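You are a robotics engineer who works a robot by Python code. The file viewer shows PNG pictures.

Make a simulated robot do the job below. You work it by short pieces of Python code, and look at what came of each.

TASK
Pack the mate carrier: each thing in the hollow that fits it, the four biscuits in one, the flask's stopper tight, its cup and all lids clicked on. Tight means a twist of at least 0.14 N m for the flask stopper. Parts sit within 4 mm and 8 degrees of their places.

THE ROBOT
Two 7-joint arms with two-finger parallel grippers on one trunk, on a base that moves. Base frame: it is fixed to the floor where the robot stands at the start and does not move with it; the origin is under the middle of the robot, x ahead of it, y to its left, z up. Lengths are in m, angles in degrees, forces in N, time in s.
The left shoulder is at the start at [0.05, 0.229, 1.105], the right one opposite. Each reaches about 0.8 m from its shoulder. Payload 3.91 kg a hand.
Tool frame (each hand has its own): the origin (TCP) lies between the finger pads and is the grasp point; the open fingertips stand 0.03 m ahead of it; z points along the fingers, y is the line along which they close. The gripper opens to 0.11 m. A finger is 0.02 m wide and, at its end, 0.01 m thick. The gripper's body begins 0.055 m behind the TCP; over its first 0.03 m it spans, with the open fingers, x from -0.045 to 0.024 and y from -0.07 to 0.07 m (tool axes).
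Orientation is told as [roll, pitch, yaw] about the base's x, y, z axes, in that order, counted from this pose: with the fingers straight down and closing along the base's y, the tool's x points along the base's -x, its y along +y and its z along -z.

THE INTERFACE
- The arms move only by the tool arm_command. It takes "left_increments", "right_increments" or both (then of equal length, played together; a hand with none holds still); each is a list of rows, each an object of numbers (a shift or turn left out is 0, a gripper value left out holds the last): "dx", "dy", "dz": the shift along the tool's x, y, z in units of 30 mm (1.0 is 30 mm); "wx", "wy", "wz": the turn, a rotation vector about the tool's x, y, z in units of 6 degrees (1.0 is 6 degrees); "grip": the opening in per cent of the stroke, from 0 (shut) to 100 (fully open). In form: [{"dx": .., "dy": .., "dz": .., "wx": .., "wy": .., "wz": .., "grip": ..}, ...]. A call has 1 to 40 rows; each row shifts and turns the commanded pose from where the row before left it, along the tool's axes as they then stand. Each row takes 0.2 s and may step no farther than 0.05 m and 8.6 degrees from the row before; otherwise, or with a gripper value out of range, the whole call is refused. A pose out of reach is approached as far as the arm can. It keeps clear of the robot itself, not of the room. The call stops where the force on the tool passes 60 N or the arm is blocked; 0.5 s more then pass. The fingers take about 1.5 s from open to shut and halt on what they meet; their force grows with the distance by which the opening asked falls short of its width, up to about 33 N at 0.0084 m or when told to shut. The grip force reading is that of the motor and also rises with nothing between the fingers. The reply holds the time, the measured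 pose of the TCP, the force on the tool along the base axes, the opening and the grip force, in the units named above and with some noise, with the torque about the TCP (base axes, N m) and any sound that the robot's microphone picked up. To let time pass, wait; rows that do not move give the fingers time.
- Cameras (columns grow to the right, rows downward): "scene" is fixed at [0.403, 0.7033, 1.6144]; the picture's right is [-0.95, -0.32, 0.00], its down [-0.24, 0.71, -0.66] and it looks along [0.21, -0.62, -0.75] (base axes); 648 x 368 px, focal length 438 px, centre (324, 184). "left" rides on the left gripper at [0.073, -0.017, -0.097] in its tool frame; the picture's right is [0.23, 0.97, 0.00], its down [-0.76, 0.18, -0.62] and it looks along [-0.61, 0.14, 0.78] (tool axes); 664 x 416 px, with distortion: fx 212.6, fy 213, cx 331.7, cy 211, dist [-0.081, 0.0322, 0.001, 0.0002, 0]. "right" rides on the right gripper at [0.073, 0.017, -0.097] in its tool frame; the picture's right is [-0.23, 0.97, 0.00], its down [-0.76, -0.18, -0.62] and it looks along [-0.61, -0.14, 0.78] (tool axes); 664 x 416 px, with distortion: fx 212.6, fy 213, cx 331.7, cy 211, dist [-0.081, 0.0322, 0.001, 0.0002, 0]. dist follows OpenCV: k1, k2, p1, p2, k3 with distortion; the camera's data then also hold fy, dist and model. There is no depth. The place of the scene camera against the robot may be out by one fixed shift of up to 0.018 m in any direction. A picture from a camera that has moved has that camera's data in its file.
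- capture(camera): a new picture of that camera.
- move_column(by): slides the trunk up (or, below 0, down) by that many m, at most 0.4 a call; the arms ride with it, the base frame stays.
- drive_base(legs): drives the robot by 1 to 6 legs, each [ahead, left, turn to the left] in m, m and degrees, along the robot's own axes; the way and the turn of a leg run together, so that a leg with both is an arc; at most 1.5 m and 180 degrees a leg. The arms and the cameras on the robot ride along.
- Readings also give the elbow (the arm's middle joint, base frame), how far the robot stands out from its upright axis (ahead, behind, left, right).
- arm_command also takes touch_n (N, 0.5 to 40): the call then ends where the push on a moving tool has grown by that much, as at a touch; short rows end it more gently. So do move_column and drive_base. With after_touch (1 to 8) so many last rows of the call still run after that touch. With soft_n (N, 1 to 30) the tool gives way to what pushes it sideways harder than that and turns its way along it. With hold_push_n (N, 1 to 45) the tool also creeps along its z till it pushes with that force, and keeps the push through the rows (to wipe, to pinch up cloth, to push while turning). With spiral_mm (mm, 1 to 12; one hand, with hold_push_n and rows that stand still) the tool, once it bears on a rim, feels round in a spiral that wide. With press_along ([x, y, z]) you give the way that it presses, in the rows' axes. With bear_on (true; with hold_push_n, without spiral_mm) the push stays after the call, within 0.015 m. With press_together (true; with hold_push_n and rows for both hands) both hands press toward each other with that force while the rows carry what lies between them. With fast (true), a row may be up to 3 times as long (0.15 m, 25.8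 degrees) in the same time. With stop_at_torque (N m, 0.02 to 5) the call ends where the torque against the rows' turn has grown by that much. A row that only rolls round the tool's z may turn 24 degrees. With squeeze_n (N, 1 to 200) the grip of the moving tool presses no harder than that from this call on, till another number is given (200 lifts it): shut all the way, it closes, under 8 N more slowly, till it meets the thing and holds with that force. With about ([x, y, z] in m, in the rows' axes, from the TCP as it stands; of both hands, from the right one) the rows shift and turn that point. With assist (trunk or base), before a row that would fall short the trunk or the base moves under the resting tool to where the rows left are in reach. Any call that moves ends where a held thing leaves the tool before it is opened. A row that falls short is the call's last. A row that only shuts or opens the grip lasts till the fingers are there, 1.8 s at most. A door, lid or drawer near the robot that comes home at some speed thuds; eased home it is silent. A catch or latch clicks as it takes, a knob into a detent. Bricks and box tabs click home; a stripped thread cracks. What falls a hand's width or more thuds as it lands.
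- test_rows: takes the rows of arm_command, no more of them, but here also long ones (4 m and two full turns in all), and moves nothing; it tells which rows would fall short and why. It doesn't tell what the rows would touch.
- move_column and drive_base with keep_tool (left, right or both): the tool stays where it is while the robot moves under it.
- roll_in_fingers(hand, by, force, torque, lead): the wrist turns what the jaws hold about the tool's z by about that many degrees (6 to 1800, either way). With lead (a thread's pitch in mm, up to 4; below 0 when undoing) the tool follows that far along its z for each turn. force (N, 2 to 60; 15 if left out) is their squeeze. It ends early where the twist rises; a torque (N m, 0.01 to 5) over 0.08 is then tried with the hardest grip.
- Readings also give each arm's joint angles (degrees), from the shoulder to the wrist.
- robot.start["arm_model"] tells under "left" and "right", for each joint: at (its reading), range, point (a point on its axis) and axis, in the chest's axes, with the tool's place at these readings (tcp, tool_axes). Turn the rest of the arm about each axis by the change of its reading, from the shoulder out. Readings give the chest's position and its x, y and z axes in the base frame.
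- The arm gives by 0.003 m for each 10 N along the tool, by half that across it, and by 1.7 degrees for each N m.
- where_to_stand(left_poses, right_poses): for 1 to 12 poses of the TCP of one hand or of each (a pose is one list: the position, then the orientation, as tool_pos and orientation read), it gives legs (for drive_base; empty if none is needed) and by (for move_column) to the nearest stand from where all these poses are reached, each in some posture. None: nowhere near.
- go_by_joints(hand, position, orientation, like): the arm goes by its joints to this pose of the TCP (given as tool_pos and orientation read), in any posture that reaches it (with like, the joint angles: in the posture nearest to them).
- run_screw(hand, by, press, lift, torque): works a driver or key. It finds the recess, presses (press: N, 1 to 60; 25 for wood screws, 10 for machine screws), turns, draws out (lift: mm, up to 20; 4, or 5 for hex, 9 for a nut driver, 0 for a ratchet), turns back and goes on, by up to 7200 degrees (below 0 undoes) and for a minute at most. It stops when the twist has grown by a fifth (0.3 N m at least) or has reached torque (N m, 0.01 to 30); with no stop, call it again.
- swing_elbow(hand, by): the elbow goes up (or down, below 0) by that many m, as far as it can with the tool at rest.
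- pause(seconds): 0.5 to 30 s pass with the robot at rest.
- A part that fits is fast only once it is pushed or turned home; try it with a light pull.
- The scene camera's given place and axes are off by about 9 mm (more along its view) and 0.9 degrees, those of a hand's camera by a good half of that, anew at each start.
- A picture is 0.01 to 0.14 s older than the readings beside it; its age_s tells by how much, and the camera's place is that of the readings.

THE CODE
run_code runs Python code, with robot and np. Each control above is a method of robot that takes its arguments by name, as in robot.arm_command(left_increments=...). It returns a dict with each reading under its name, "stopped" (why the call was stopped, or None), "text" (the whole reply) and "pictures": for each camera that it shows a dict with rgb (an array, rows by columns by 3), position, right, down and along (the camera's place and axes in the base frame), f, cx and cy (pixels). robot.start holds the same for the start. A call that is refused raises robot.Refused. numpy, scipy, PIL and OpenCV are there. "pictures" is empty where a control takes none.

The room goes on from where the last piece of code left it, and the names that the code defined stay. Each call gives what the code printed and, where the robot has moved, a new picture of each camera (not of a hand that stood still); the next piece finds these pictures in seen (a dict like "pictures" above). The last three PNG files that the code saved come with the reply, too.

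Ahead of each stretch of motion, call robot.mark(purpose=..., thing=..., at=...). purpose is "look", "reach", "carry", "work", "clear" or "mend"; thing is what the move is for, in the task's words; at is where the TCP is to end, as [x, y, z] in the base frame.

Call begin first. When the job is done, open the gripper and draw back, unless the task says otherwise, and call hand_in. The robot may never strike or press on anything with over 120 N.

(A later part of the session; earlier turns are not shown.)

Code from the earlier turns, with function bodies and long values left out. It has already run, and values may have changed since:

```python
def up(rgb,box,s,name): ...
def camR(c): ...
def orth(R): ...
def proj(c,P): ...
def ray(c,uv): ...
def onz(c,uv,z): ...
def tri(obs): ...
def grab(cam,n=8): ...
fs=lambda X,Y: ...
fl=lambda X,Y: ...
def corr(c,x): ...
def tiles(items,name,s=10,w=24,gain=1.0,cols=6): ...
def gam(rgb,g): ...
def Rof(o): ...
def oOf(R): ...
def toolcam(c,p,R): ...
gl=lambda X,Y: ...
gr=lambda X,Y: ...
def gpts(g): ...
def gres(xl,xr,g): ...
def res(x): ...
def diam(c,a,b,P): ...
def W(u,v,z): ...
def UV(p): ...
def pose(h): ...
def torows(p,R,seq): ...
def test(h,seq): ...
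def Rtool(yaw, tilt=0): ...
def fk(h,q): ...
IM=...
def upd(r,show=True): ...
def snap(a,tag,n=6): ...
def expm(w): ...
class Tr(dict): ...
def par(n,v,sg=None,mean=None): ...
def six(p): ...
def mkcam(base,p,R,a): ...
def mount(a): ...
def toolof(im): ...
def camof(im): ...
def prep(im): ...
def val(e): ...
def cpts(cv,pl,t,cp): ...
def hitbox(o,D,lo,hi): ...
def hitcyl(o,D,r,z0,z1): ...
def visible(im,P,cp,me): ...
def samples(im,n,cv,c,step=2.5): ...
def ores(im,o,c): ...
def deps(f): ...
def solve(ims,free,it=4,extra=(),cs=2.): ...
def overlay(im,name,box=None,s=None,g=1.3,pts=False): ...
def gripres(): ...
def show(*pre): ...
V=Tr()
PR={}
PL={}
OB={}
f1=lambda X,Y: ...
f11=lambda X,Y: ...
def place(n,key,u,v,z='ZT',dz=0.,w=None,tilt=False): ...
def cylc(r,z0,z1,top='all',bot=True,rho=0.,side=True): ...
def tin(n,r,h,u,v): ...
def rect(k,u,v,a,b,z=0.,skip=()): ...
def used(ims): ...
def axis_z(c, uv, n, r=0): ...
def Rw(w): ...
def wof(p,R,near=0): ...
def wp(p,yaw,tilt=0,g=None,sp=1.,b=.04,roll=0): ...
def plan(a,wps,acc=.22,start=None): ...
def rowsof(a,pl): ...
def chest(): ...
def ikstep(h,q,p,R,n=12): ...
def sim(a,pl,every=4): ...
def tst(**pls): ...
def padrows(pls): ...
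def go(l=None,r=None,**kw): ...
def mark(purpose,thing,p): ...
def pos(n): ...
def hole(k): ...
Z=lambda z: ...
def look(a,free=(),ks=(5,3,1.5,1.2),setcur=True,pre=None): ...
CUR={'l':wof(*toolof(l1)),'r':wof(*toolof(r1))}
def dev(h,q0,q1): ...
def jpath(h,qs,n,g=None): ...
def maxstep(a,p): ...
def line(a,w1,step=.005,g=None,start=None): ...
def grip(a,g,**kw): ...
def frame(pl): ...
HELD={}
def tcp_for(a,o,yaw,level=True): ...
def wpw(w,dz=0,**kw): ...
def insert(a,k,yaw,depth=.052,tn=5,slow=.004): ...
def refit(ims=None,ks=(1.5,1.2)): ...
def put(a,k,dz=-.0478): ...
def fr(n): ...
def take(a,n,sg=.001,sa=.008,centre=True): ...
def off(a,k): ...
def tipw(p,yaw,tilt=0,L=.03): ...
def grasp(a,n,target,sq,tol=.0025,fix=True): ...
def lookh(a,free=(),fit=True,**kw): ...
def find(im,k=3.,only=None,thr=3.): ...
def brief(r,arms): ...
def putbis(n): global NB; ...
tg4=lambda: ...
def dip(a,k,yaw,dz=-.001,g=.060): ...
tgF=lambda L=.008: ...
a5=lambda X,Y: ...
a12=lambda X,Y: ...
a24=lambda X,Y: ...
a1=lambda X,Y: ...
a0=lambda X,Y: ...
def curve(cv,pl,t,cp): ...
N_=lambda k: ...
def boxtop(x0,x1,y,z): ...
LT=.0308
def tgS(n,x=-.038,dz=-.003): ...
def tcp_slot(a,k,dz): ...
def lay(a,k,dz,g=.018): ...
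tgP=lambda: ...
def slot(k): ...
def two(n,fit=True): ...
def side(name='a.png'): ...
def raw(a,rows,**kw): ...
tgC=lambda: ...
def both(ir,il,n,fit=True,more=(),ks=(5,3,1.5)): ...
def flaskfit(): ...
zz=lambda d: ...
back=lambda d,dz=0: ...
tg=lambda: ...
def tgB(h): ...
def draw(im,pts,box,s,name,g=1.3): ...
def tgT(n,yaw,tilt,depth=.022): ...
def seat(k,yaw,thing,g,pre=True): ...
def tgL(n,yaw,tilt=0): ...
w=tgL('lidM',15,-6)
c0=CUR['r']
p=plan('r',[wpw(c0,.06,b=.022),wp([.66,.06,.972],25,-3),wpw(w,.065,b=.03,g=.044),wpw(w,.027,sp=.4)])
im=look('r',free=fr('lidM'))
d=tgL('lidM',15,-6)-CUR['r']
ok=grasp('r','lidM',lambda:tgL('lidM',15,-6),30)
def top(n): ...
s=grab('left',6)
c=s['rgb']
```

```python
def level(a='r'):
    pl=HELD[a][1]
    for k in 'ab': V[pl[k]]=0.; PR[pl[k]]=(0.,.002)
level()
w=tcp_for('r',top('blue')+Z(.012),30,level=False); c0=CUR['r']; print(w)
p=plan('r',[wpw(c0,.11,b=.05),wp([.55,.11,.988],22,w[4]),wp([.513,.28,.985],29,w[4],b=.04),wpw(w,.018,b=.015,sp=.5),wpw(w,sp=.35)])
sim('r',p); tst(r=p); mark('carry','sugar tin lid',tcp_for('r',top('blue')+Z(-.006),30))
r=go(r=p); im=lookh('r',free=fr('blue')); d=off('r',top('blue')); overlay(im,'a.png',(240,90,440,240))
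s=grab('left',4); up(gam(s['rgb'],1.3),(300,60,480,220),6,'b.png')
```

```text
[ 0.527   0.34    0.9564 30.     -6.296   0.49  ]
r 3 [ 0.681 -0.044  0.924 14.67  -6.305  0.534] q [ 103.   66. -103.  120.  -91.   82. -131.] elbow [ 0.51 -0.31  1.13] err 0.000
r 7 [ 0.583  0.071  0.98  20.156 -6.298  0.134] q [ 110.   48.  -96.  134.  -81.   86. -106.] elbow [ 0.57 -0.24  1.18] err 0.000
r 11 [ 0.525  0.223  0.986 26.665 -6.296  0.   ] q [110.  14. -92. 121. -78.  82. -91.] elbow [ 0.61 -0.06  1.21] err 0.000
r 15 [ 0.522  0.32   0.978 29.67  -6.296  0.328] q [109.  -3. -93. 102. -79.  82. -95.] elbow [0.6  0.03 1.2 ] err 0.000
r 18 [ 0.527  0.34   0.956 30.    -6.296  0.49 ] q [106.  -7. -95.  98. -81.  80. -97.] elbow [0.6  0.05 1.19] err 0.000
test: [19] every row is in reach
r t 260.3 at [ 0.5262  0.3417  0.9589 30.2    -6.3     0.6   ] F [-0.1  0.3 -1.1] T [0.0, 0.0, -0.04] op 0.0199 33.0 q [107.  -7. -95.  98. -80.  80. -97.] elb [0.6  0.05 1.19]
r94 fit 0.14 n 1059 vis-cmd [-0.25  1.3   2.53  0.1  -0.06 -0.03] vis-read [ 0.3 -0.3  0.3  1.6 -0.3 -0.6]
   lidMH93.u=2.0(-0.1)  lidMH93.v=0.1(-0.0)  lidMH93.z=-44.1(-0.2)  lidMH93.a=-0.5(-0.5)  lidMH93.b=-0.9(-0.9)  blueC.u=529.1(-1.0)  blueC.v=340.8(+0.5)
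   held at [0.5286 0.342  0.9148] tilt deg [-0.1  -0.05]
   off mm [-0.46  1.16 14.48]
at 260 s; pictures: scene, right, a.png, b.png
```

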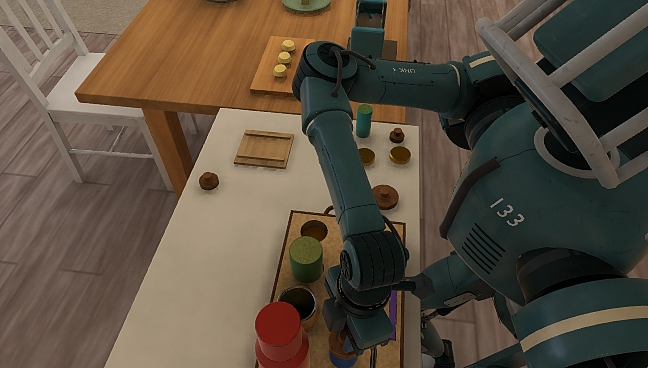

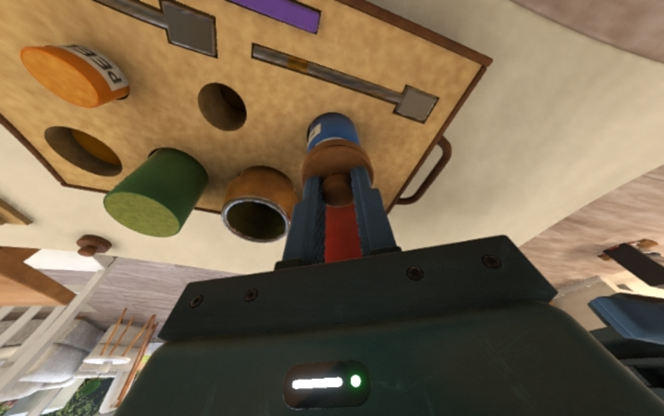

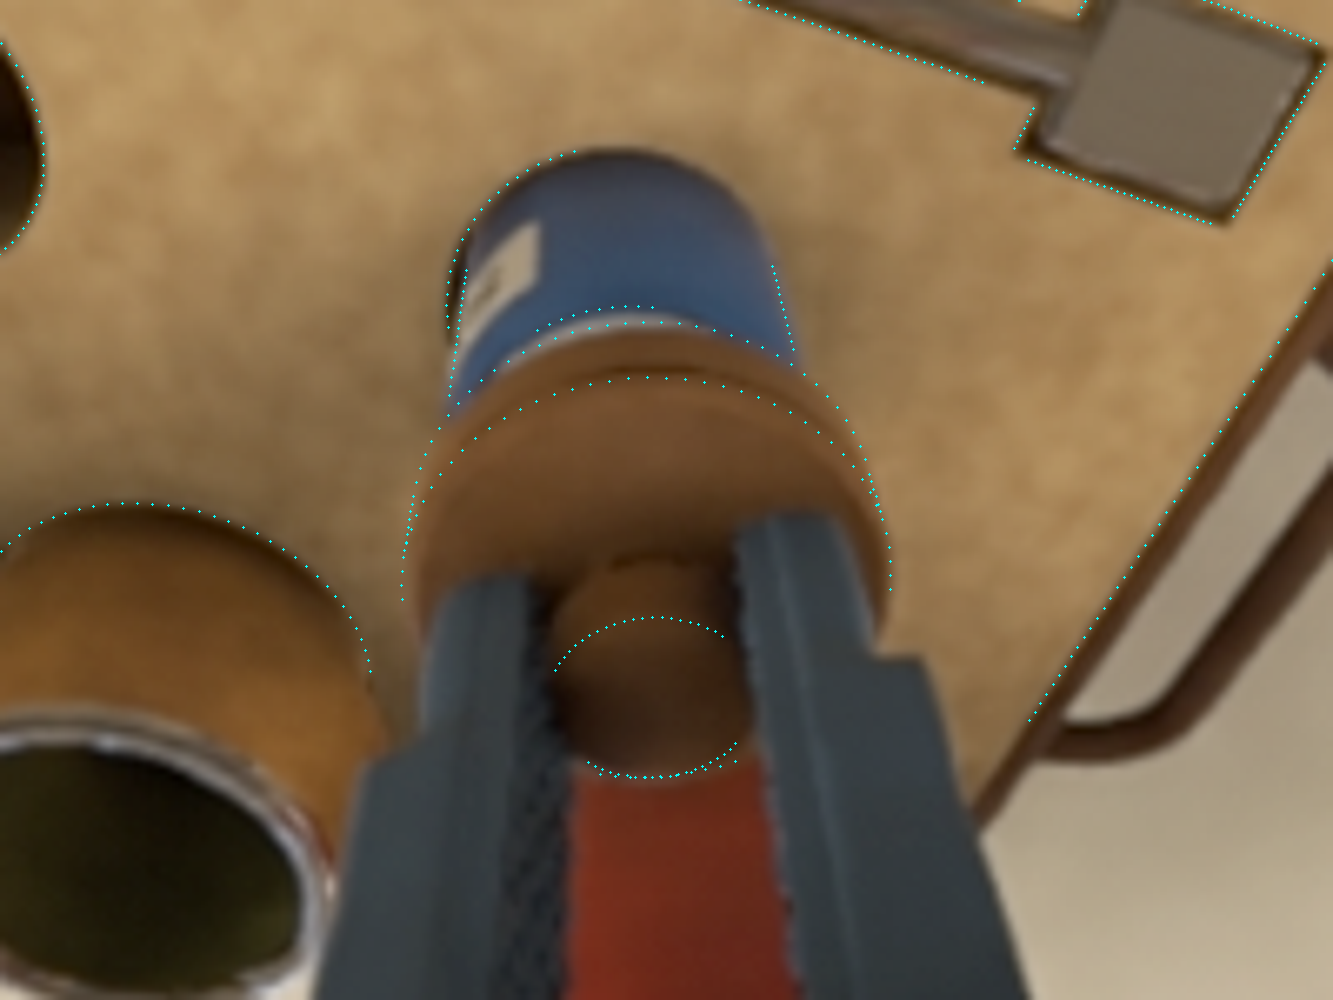

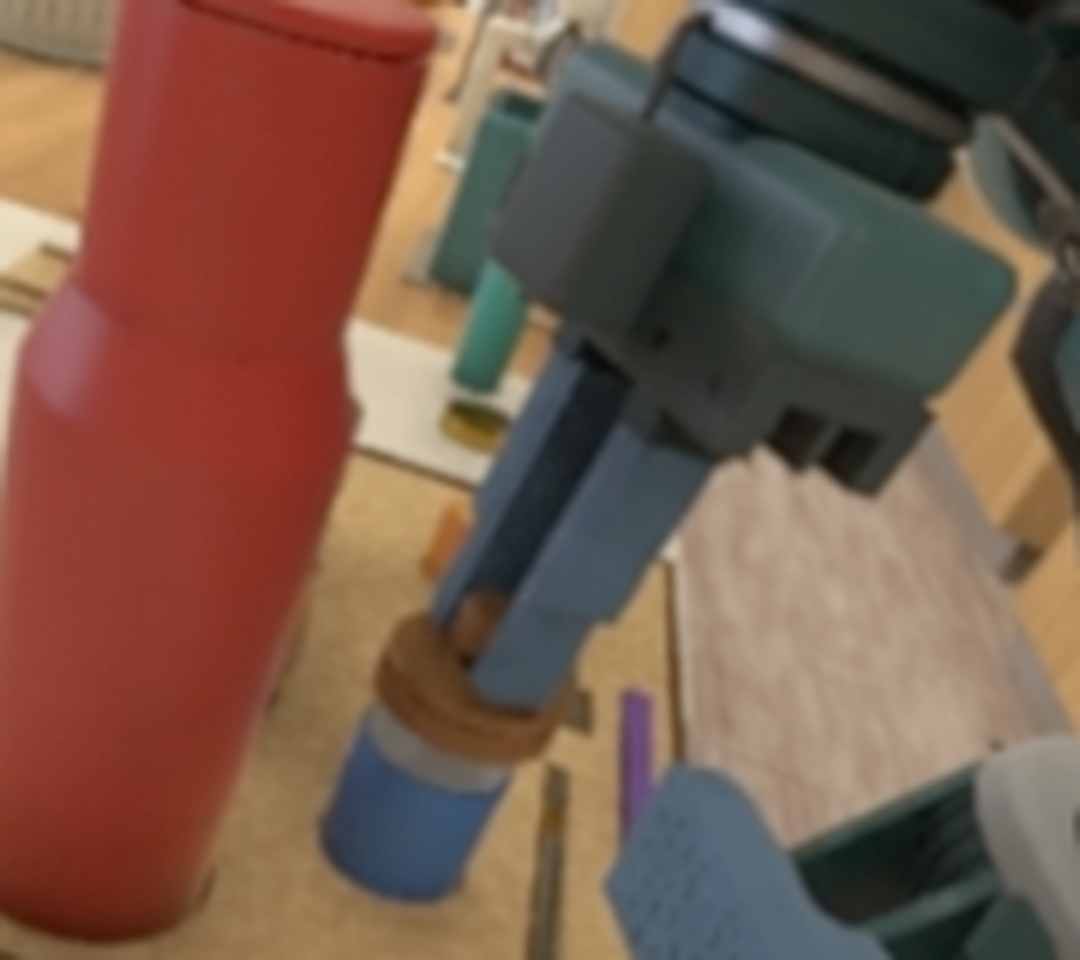

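```python
def lidon(n,yaw):
    T=lambda dz:tcp_for('r',top(n)+Z(dz),yaw,level=False)
    go(r=line('r',T(.0025),.004),touch_n=3); lookh('r',fit=False); d=off('r',top(n))
    if np.linalg.norm(d[:2])>.0014: print('NOT LOWERED'); return
    r=go(r=line('r',T(-.011),.002),touch_n=3); print('heard',r.get('heard')); im=lookh('r',fit=False); d=off('r',top(n)); overlay(im,'a.png',(240,90,440,240)); return d
d=lidon('blue',30)
s=grab('left',4); up(gam(s['rgb'],1.3),(340,140,420,220),12,'b.png')
```

```text
r t 261.5 at [ 0.5257  0.3393  0.9467 30.2    -6.3     0.4   ] F [ 0.2 -0.2 -0.8] T [0.0, -0.01, 0.02] op 0.0199 32.9 q [106.  -7. -97.  98. -82.  79. -96.] elb [0.6  0.05 1.19]
r95 fit 0.14 n 979 vis-cmd [-0.71 -1.1  -0.32  0.14 -0.12 -0.03] vis-read [ 0.8 -0.1 -0.5  0.4 -0.8 -0.3]
   held at [0.5284 0.3398 0.9025] tilt deg [-0.14 -0.08]
   off mm [-0.64 -1.03  2.18]
r t 262.7 at [ 0.526   0.3386  0.9446 30.2    -6.3     0.4   ] F [-0.2 -0.7  0. ] T [0.04, -0.01, 0.01] op 0.0199 32.9 q [106.  -7. -97.  98. -82.  79. -96.] elb [0.6  0.05 1.18]
  stopped: stopped in row 3 (right hand): the force on the tool changed by as much as was asked; the commanded pose now lies on the row's line, as far along as the tool got {}
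heard None
r96 fit 0.13 n 979 vis-cmd [ 0.53  0.59 -0.45 -0.09 -0.12  0.05] vis-read [ 0.4  0.2 -0.1  0.9 -0.8 -1.2]
   held at [0.5284 0.3399 0.9   ] tilt deg [-0.15 -0.08]
   off mm [-0.62 -0.93 -0.27]
at 263 s; pictures: scene, right, a.png, b.png
```

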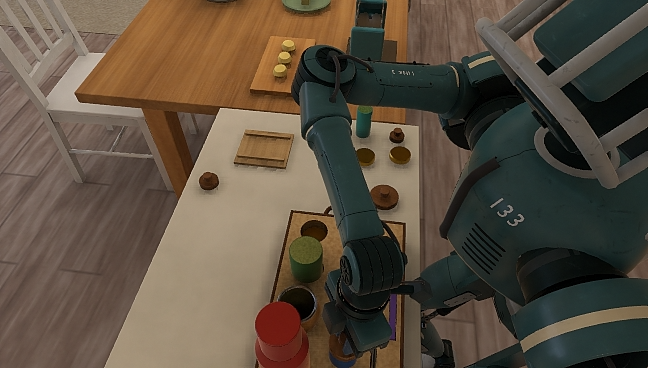

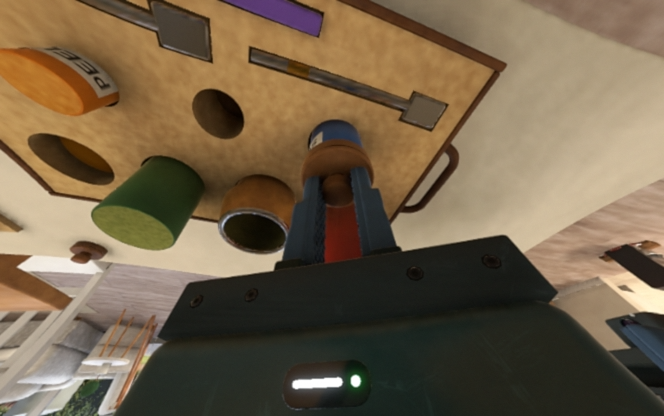

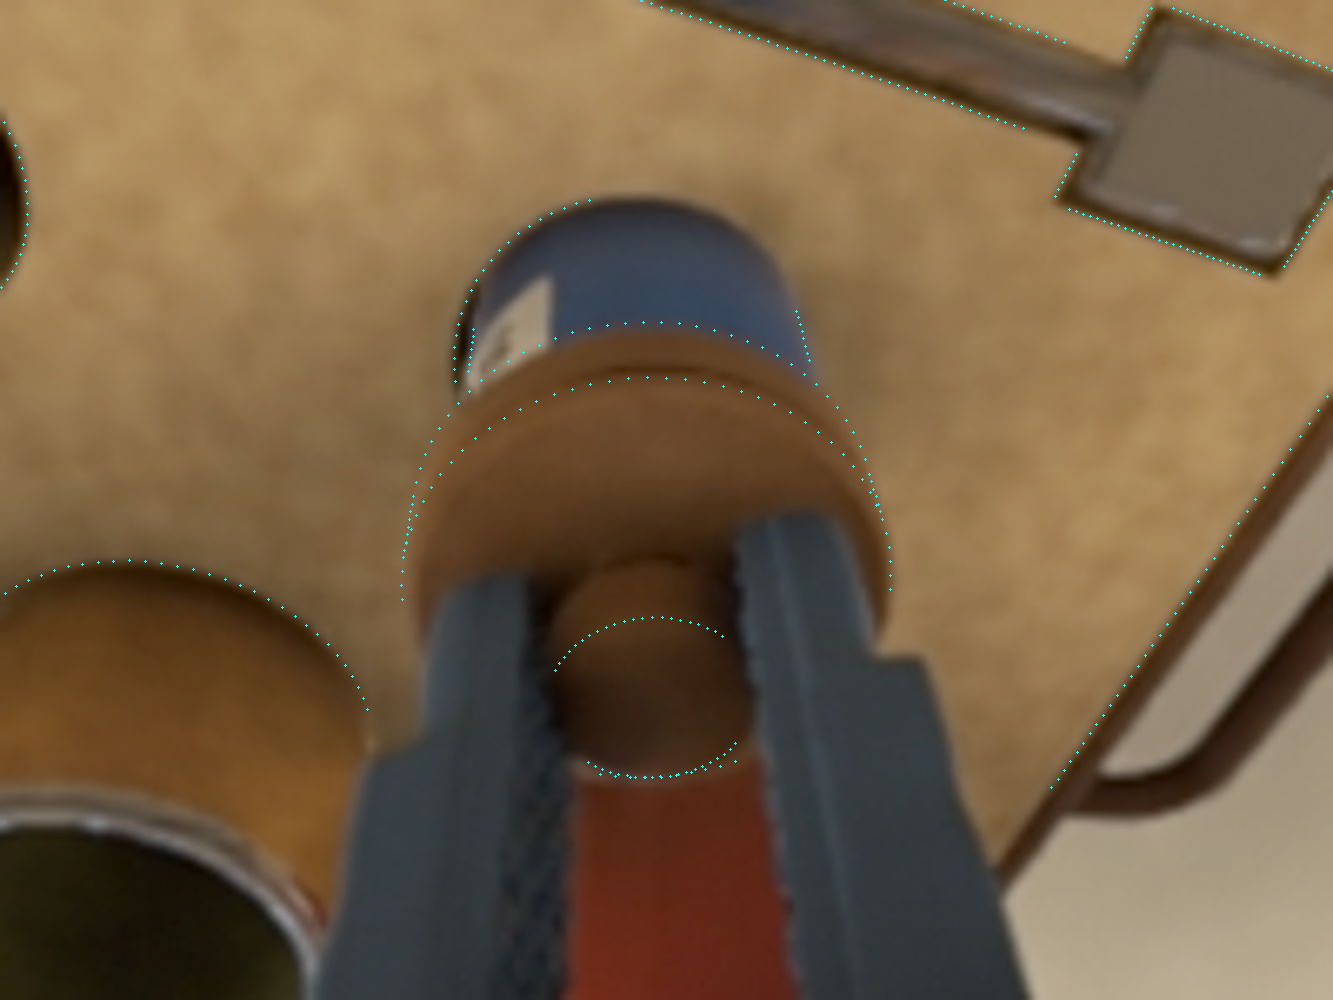

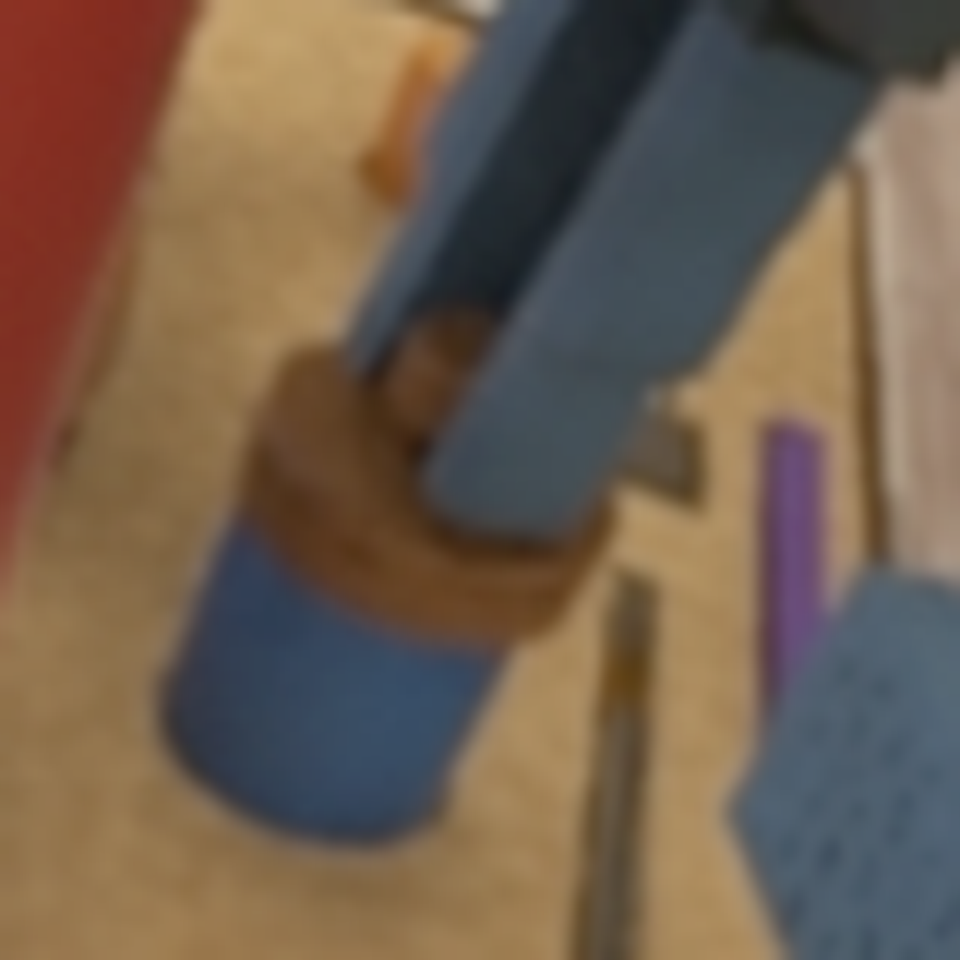

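```python
T=lambda dz,n='blue',yaw=30:tcp_for('r',top(n)+Z(dz),yaw,level=False)
p=line('r',T(.0004),.001); p+=line('r',T(-.002),.001,start=p[-1][0]); p+=line('r',T(-.011),.002,start=p[-1][0])
r=go(r=p,touch_n=3); print('heard',r.get('heard')); im=lookh('r',fit=False); d=off('r',top('blue')); overlay(im,'a.png',(240,90,440,240))
s=grab('left',4); up(gam(s['rgb'],1.3),(340,140,420,220),12,'b.png')
```

```text
r t 265.3 at [ 0.5252  0.3408  0.9375 29.8    -6.      0.3   ] F [0.  0.  1.8] T [-0.01, -0.02, 0.03] op 0.0199 32.6 q [105.  -7. -98.  98. -82.  78. -96.] elb [0.6  0.05 1.18]
  stopped: stopped in row 10 (right hand): the force on the tool changed by as much as was asked; the commanded pose now lies on the row's line, as far along as the tool got {}
heard None
r97 fit 0.13 n 994 vis-cmd [ 1.51 -0.49 -0.12 -0.16 -0.02 -0.  ] vis-read [ 0.3 -0.2  0.6  0.7 -0.7 -1.5]
   held at [0.5283 0.3409 0.8932] tilt deg [ 0.28 -0.01]
   off mm [-0.75  0.11 -7.06]
at 265 s; pictures: scene, right, a.png, b.png
```

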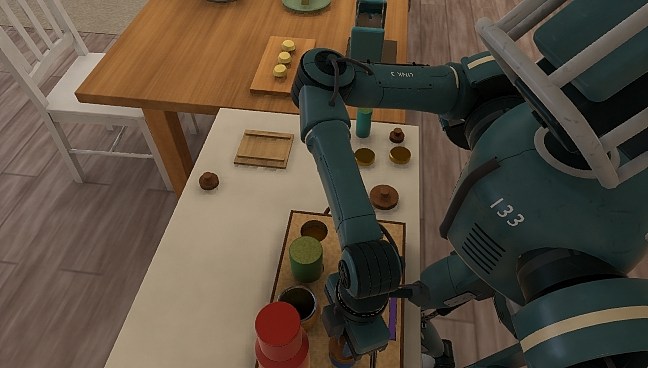

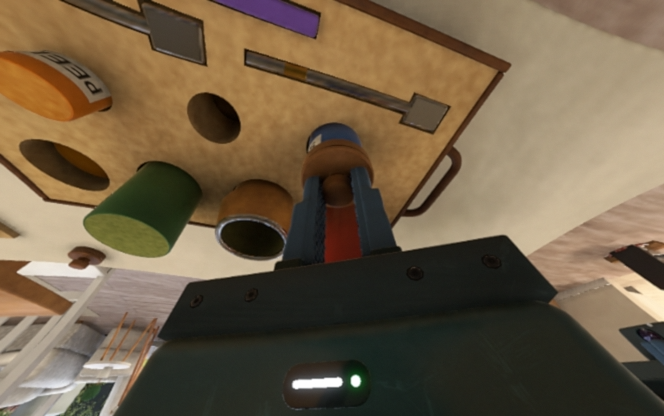

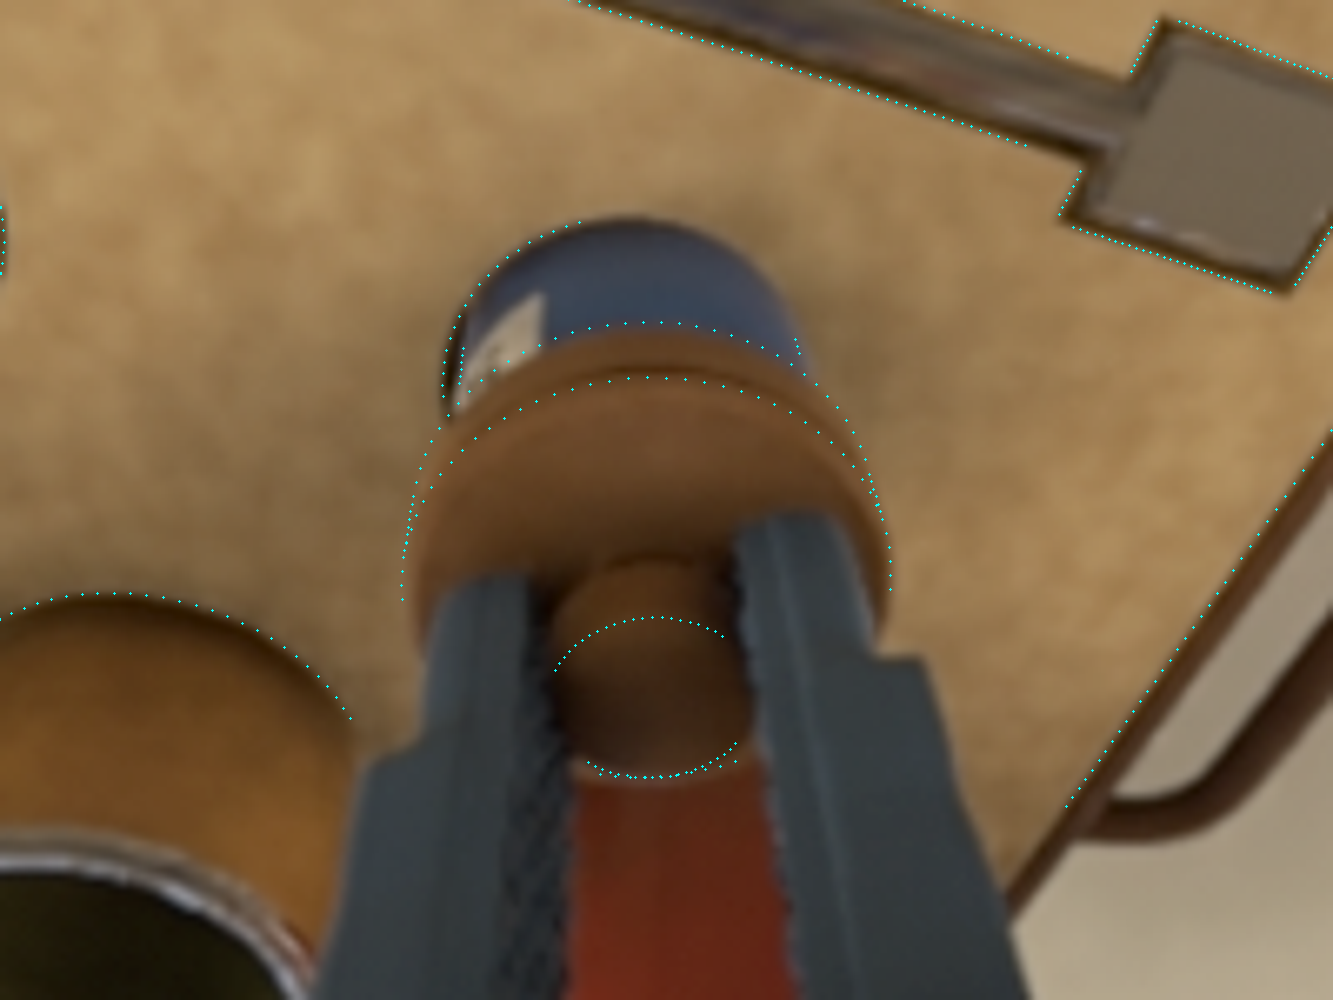

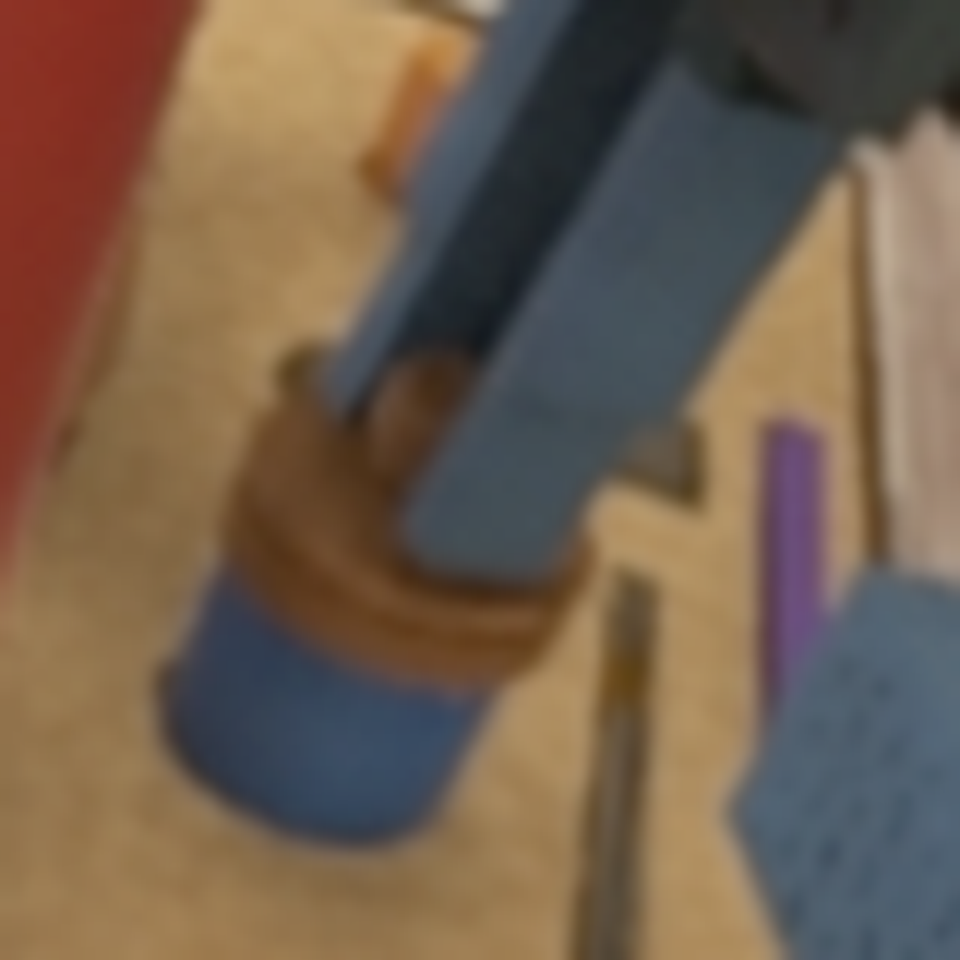

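```python
mark('work','sugar tin lid',CUR['r'][:3]-Z(.002)); z0=CUR['r'].copy()
r=go(r=line('r',CUR['r'][:3]-Z(.009),.0015),touch_n=18); print('heard',r.get('heard')); im=lookh('r',fit=False,setcur=False); d=off('r',top('blue')); overlay(im,'a.png',(240,90,440,240)); print(CUR['r'],z0)
```

```text
r t 267.3 at [ 0.5271  0.3396  0.9363 29.6    -6.1     0.3   ] F [ 0.2 -0.9 -0.1] T [-0.03, -0.02, 0.02] op 0.0199 32.8 q [105.  -7. -98.  98. -82.  78. -96.] elb [0.6  0.05 1.18]
  stopped: stopped in row 6 (right hand): the force on the tool changed by as much as was asked; the commanded pose now lies on the row's line, as far along as the tool got {'heard': 'snap'}
heard snap
r98 fit 0.13 n 993 vis-cmd [-0.07  0.75 -0.11 -0.01 -0.11  0.05] vis-read [-0.4  0.2 -0.1 -0.3 -0.4 -1.2]
   held at [0.5288 0.341  0.8921] tilt deg [ 0.09 -0.06]
   off mm [-0.27  0.2  -8.24]
[ 0.5271  0.3396  0.9363 29.6    -6.1     0.3   ] [ 0.5267  0.3403  0.9374 29.6398 -6.0171  0.2987]
at 267 s; pictures: scene, a.png
```

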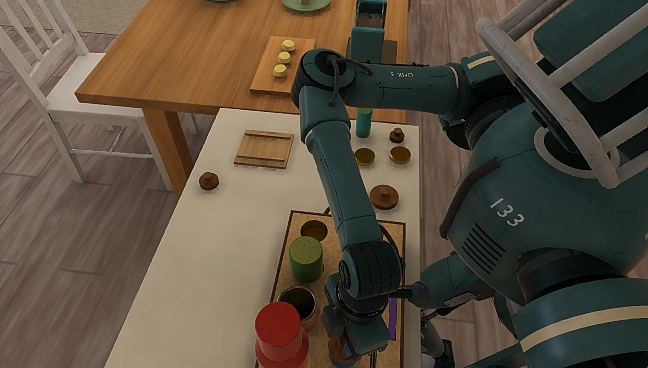

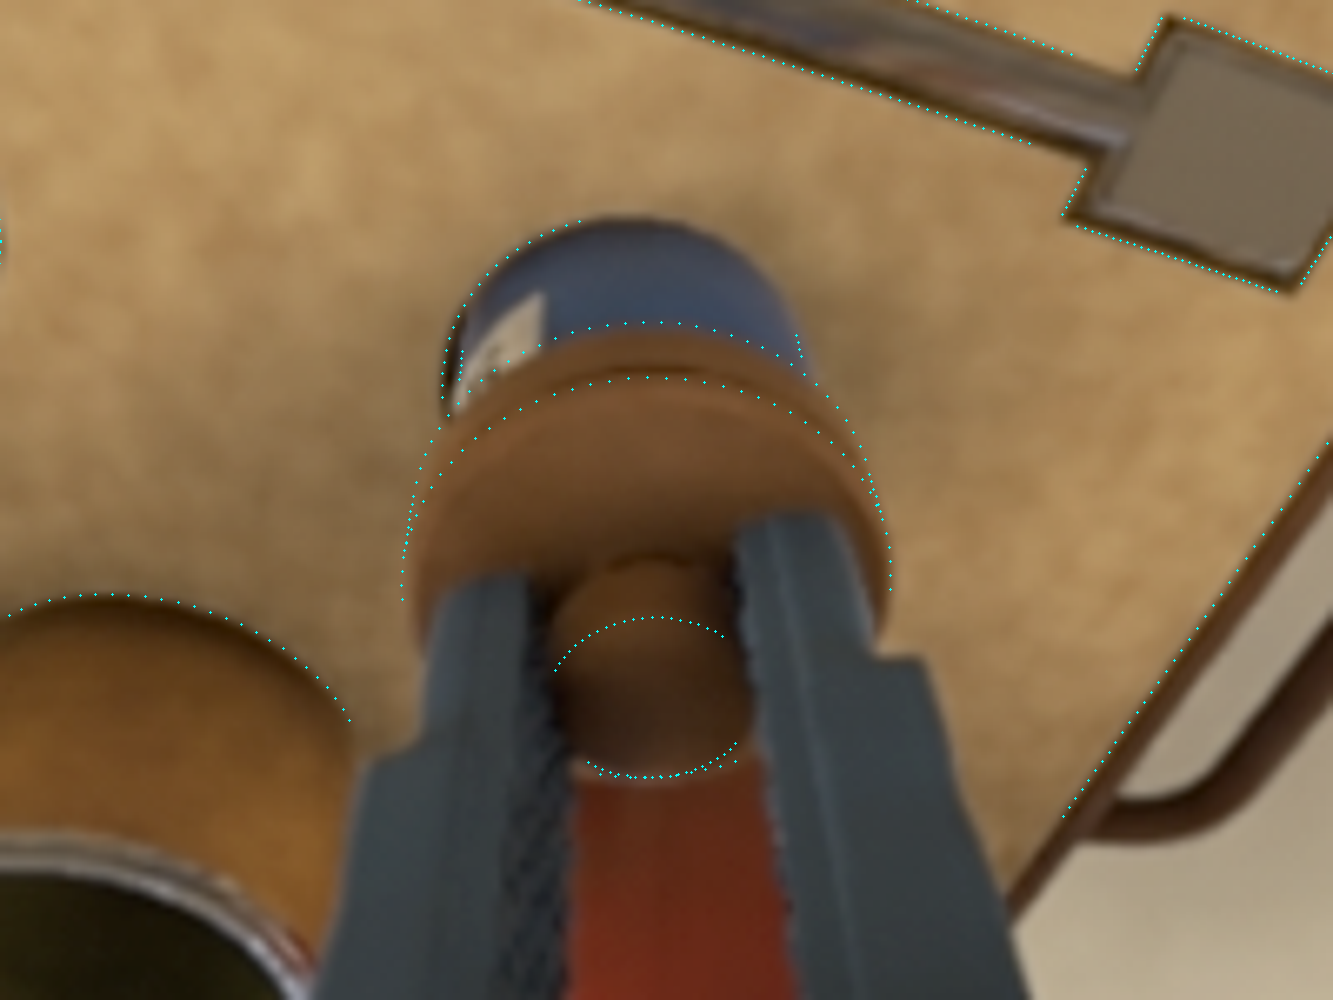

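```python
def pull(thing,dz=.004):
    global z0
    mark('work',thing,CUR['r'][:3]+Z(dz)); z0=CUR['r'].copy(); a0_=IM[-1]['c']['rgb']
    p=line('r',z0[:3]+Z(dz),.002); p+=[p[-1]]*3
    r=go(r=p); print('heard',r.get('heard')); a1_=grab('right',4)['rgb']
    box=(285,100,395,190); I=np.hstack([x[box[1]:box[3],box[0]:box[2]] for x in (a0_,a1_)]); up(gam(I,1.4),(0,0,I.shape[1],I.shape[0]),6,'b.png'); return r
r=pull('sugar tin lid')
s=grab('left',4); up(gam(s['rgb'],1.3),(340,140,420,220),12,'c.png')
```

```text
r t 268.5 at [ 0.5267  0.3395  0.9403 29.7    -6.1     0.3   ] F [-0.1  0.  -1.4] T [-0.03, -0.04, 0.01] op 0.0199 32.8 q [105.  -7. -97.  98. -82.  79. -96.] elb [0.6  0.05 1.18]
heard None
at 269 s; pictures: scene, right, b.png, c.png
```

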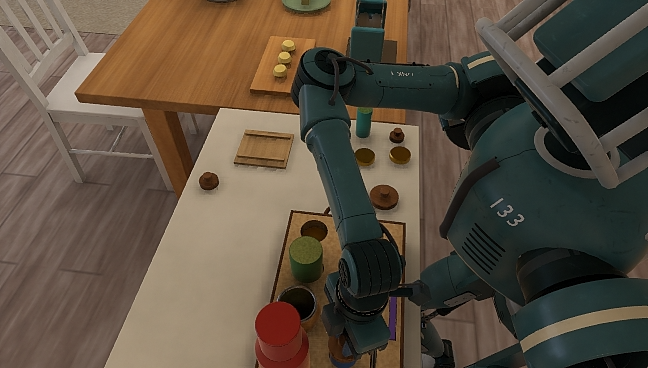

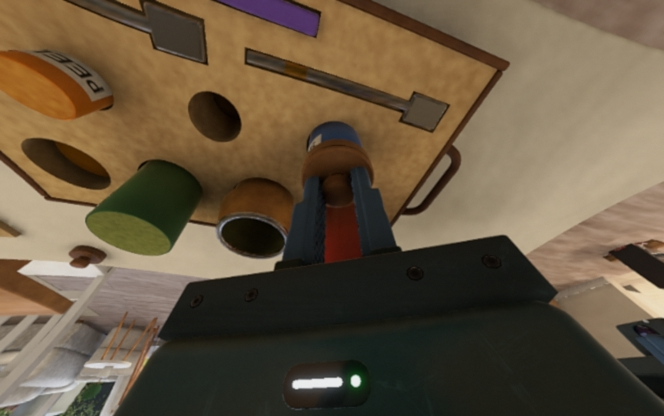

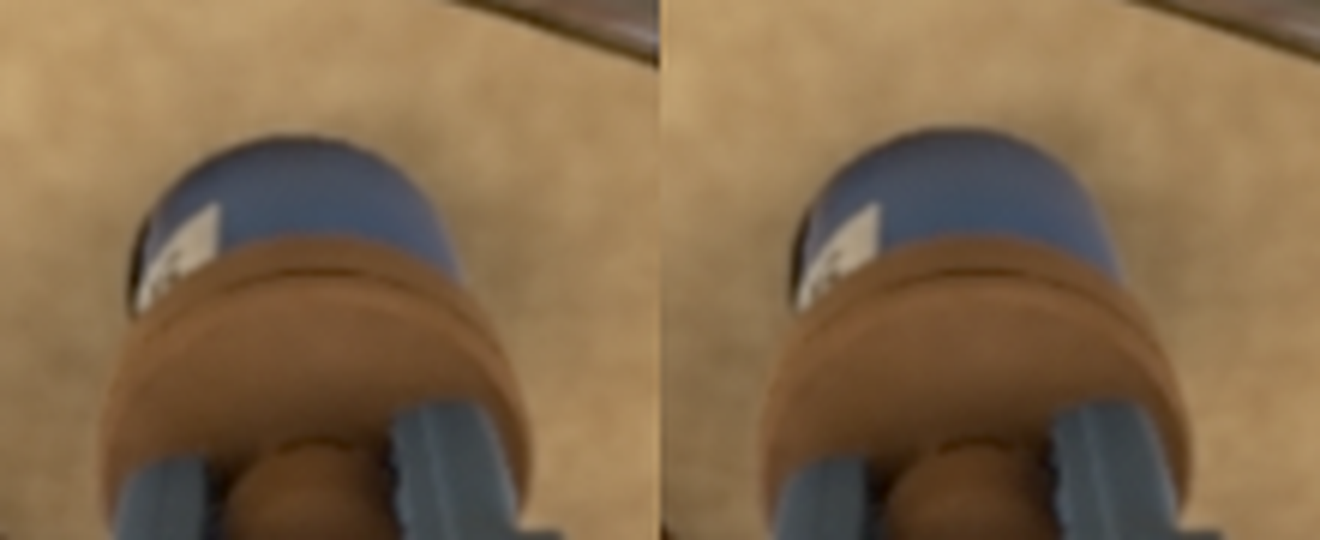

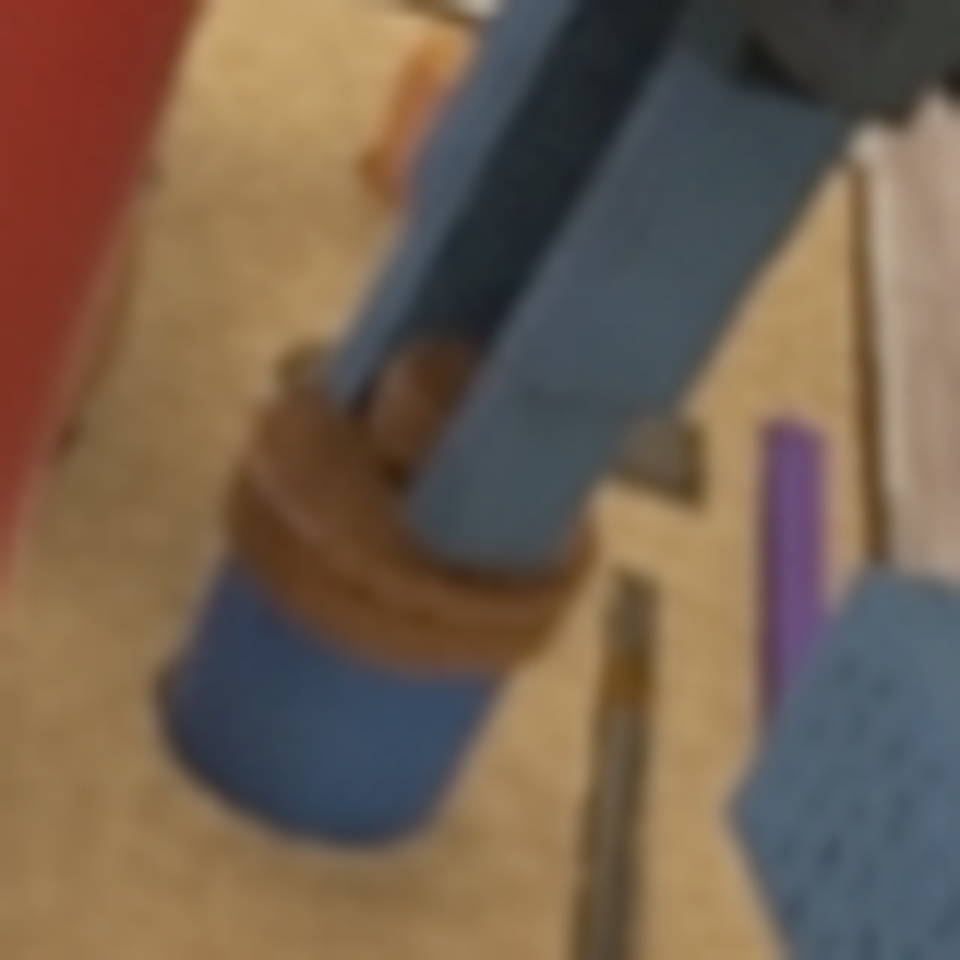

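```python
def lidfree(thing,tin,g=.036):
    mark('work',thing,z0); go(r=line('r',z0,.002))
    mark('clear',thing,z0); grip('r',g); n,pl=HELD.pop('r'); t=top(tin); key=n+'C'
    place(n,key,t[0],t[1],t[2]-.008,tilt=True); PR[key+'.u']=(t[0],.001); PR[key+'.v']=(t[1],.001)
    im=look('r',free=[key+'.'+q for q in 'uvzab']); print('   lid vs tin top mm',((pos(n)-t)*1e3).round(1)); overlay(im,'a.png',(240,90,440,240))
lidfree('sugar tin lid','blue')
w=tgT('teal',-15,0,.02); c0=CUR['r']
p=plan('r',[wp(c0[:3]+[-.003,-.003,.055],30,-6,b=.025),wp([.53,.22,.995],28,-5),wp([.58,-.06,.98],5,0,g=.064),wpw(w,.07,b=.03),wpw(w,.034,sp=.4)])
print(len(p)); sim('r',p); tst(r=p)
s=grab('scene',2)
for px in [(345,72),(408,75),(218,108),(419,125)]: print(px,UV(onz(s,np.array(px,float),.78)).round(3))
```

```text
r t 269.1 at [ 0.5261  0.3406  0.9364 29.6    -6.1     0.4   ] F [ 0.7 -0.2 -0.4] T [-0.01, -0.02, 0.0] op 0.0199 32.6 q [105.  -7. -98.  98. -82.  78. -96.] elb [0.6  0.05 1.18]
r t 269.9 at [ 0.526   0.3406  0.9364 29.7    -6.2     0.5   ] F [ 0.1 -0.2  0.2] T [-0.02, -0.02, 0.0] op 0.036 0.0 q [105.  -7. -98.  98. -82.  78. -96.] elb [0.6  0.05 1.18]
r99 fit 0.15 n 1094 vis-cmd [-0.62  0.38 -0.08  0.01 -0.14  0.03] vis-read [ 0.5 -0.7  0.   1.8  0.2 -1.2]
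   lidMC.u=529.5(+0.4)  lidMC.v=340.9(+0.0)  lidMC.z=891.6(-0.7)  lidMC.a=14.3(+14.3)  lidMC.b=-39.8(-39.8)
   lid vs tin top mm [ 0.4  0.  -8.7]
21
r 3 [ 0.525  0.301  0.992 29.39  -5.695  0.   ] q [110.   1. -92. 105. -77.  83. -96.] elbow [0.61 0.01 1.21] err 0.000
r 7 [ 0.546  0.13   0.99  20.607 -3.393  0.   ] q [111.  34. -93. 131. -75.  85. -95.] elbow [ 0.6  -0.17  1.2 ] err 0.000
r 11 [ 0.576 -0.041  0.981  6.52  -0.387  0.   ] q [ 112.   72.  -97.  137.  -76.   94. -112.] elbow [ 0.48 -0.32  1.14] err 0.000
r 15 [ 0.55  -0.201  0.968 -9.253  0.     0.   ] q [ 113.  106.  -96.  134.  -83.  106. -132.] elbow [ 0.31 -0.37  1.07] err 0.000
r 19 [  0.538  -0.258   0.933 -15.      0.      0.   ] q [ 111.  116. -100.  130.  -91.  103. -141.] elbow [ 0.26 -0.36  1.06] err 0.000
r 20 [  0.538  -0.258   0.928 -15.      0.      0.   ] q [ 111.  117. -101.  130.  -92.  102. -141.] elbow [ 0.26 -0.36  1.06] err 0.000
test: [21] every row is in reach
(345, 72) [ 0.625 -0.6    0.78 ]
(408, 75) [ 0.422 -0.611  0.78 ]
(218, 108) [ 0.982 -0.367  0.78 ]
(419, 125) [ 0.389 -0.37   0.78 ]
at 270 s; pictures: scene, right, a.png
```

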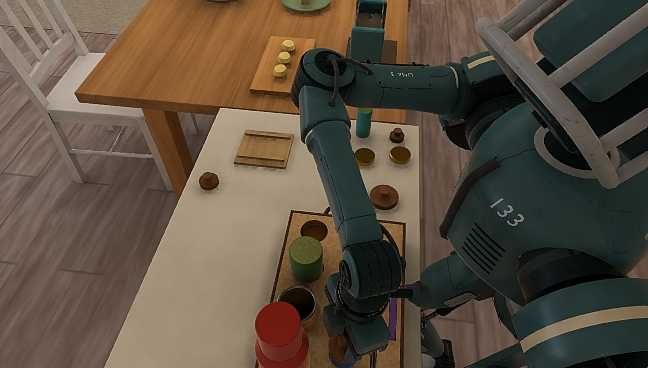

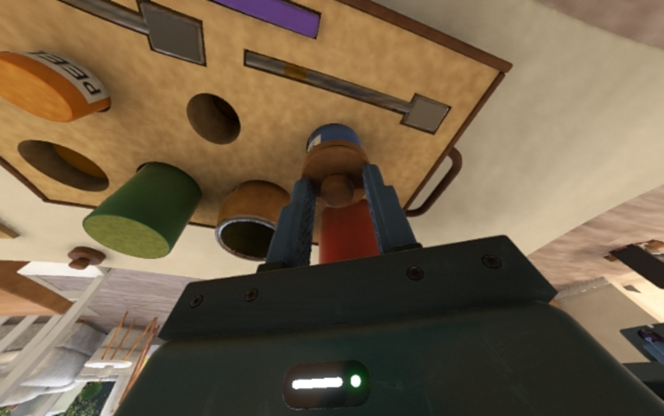

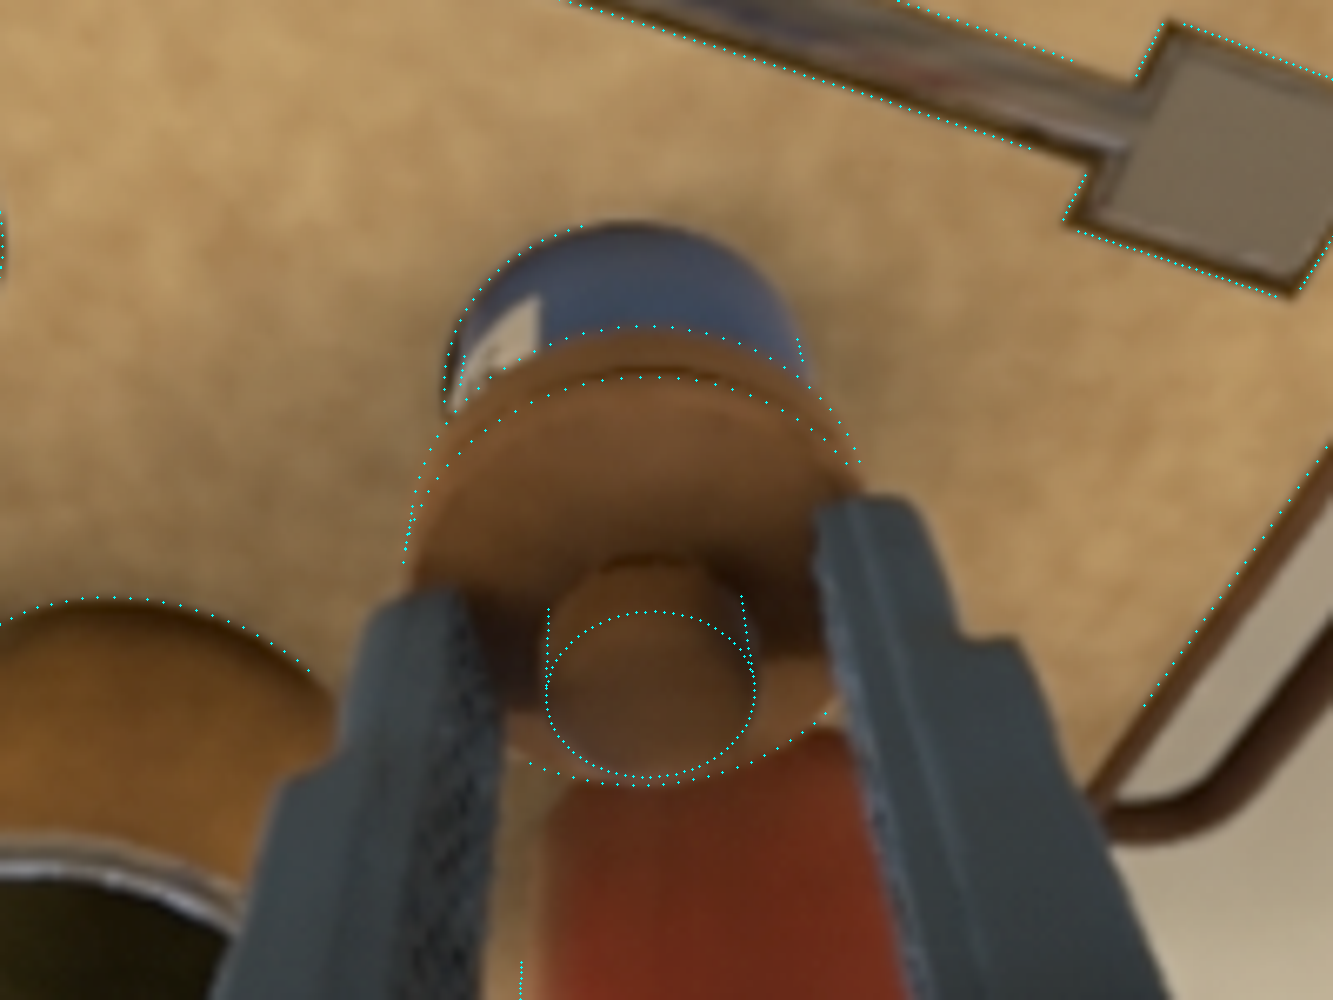

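```python
V['lidMC.a']=V['lidMC.b']=0.; V['lidMC.u']=.5285; V['lidMC.z']=.8923
OB['lidM']['curves']=[]
mark('reach','teal tin',w)
r=go(r=p); im=look('r',free=fr('teal')+fr('lidS')+fr('bis1')+fr('bis2')); overlay(im,'b.png'); d=tgT('teal',-15,0,.02)-CUR['r']; print(d.round(4))
if not r['stopped'] and np.linalg.norm(d[:2])<.006:
    ok=grasp('r','teal',lambda:tgT('teal',-15,0,.02),20); print(ok)
```

```text
r t 274.6 at [  0.5401  -0.2585   0.929  -14.9      0.3      0.1   ] F [ 0.4  0.4 -0.1] T [0.01, 0.0, -0.01] op 0.064 0.0 q [ 101.  116.  -95.  130.  -90.   98. -141.] elb [ 0.26 -0.36  1.08]
r100 fit 0.24 n 281 vis-cmd [ 2.45  0.3  -2.75  0.16  0.16  0.08] vis-read [ 0.   0.  -2.9 -0.  -1.2 -0. ]
   teal.u=536.6(-1.9)  teal.v=-257.5(+4.1)  lidS.u=449.1(-0.2)  lidS.v=-251.3(+0.7)  bis1.u=437.7(-1.7)  bis1.v=-184.3(-0.7)  bis2.u=526.1(-1.2)  bis2.v=-166.3(-0.7)
[-0.0039  0.0006 -0.0312 -0.1582 -0.1627 -0.0763]
r t 276.6 at [  0.5356  -0.2578   0.8972 -14.9      0.2      0.1   ] F [ 0.2  0.2 -0.3] T [-0.01, 0.01, 0.0] op 0.064 0.0 q [  99.  116.  -99.  130.  -94.   91. -142.] elb [ 0.25 -0.36  1.08]
r101 fit 0.33 n 328 vis-cmd [ 0.68 -0.08  1.    0.17  0.12  0.05] vis-read [ 1.   0.2 -1.7 -0.  -1.5  0.9]
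   teal.u=536.3(-2.2)  teal.v=-257.3(+4.3)
   to go mm [-1.   0.2 -1. ]
r t 278.0 at [  0.5356  -0.2578   0.8972 -14.9      0.2      0.1   ] F [-0.1 -0.  -0. ] T [0.03, -0.03, 0.01] op 0.0381 18.1 q [  99.  116.  -99.  130.  -94.   91. -142.] elb [ 0.25 -0.36  1.08]
r102 fit 0.28 n 296 vis-cmd [-0.05 -0.14 -0.02 -0.02 -0.01 -0.06] vis-read [ 0.9  0.1 -1.7  0.8 -2.   0.7]
   tealH102.u=-0.7(+0.3)  tealH102.v=0.4(+0.2)  tealH102.z=-94.7(-0.0)  tealH102.a=-2.2(-2.2)  tealH102.b=-5.5(-5.5)
   held at [ 0.5366 -0.2572  0.8   ] tilt deg [-0.34  0.07]
True
at 278 s; pictures: scene, right, b.png, a.png
```

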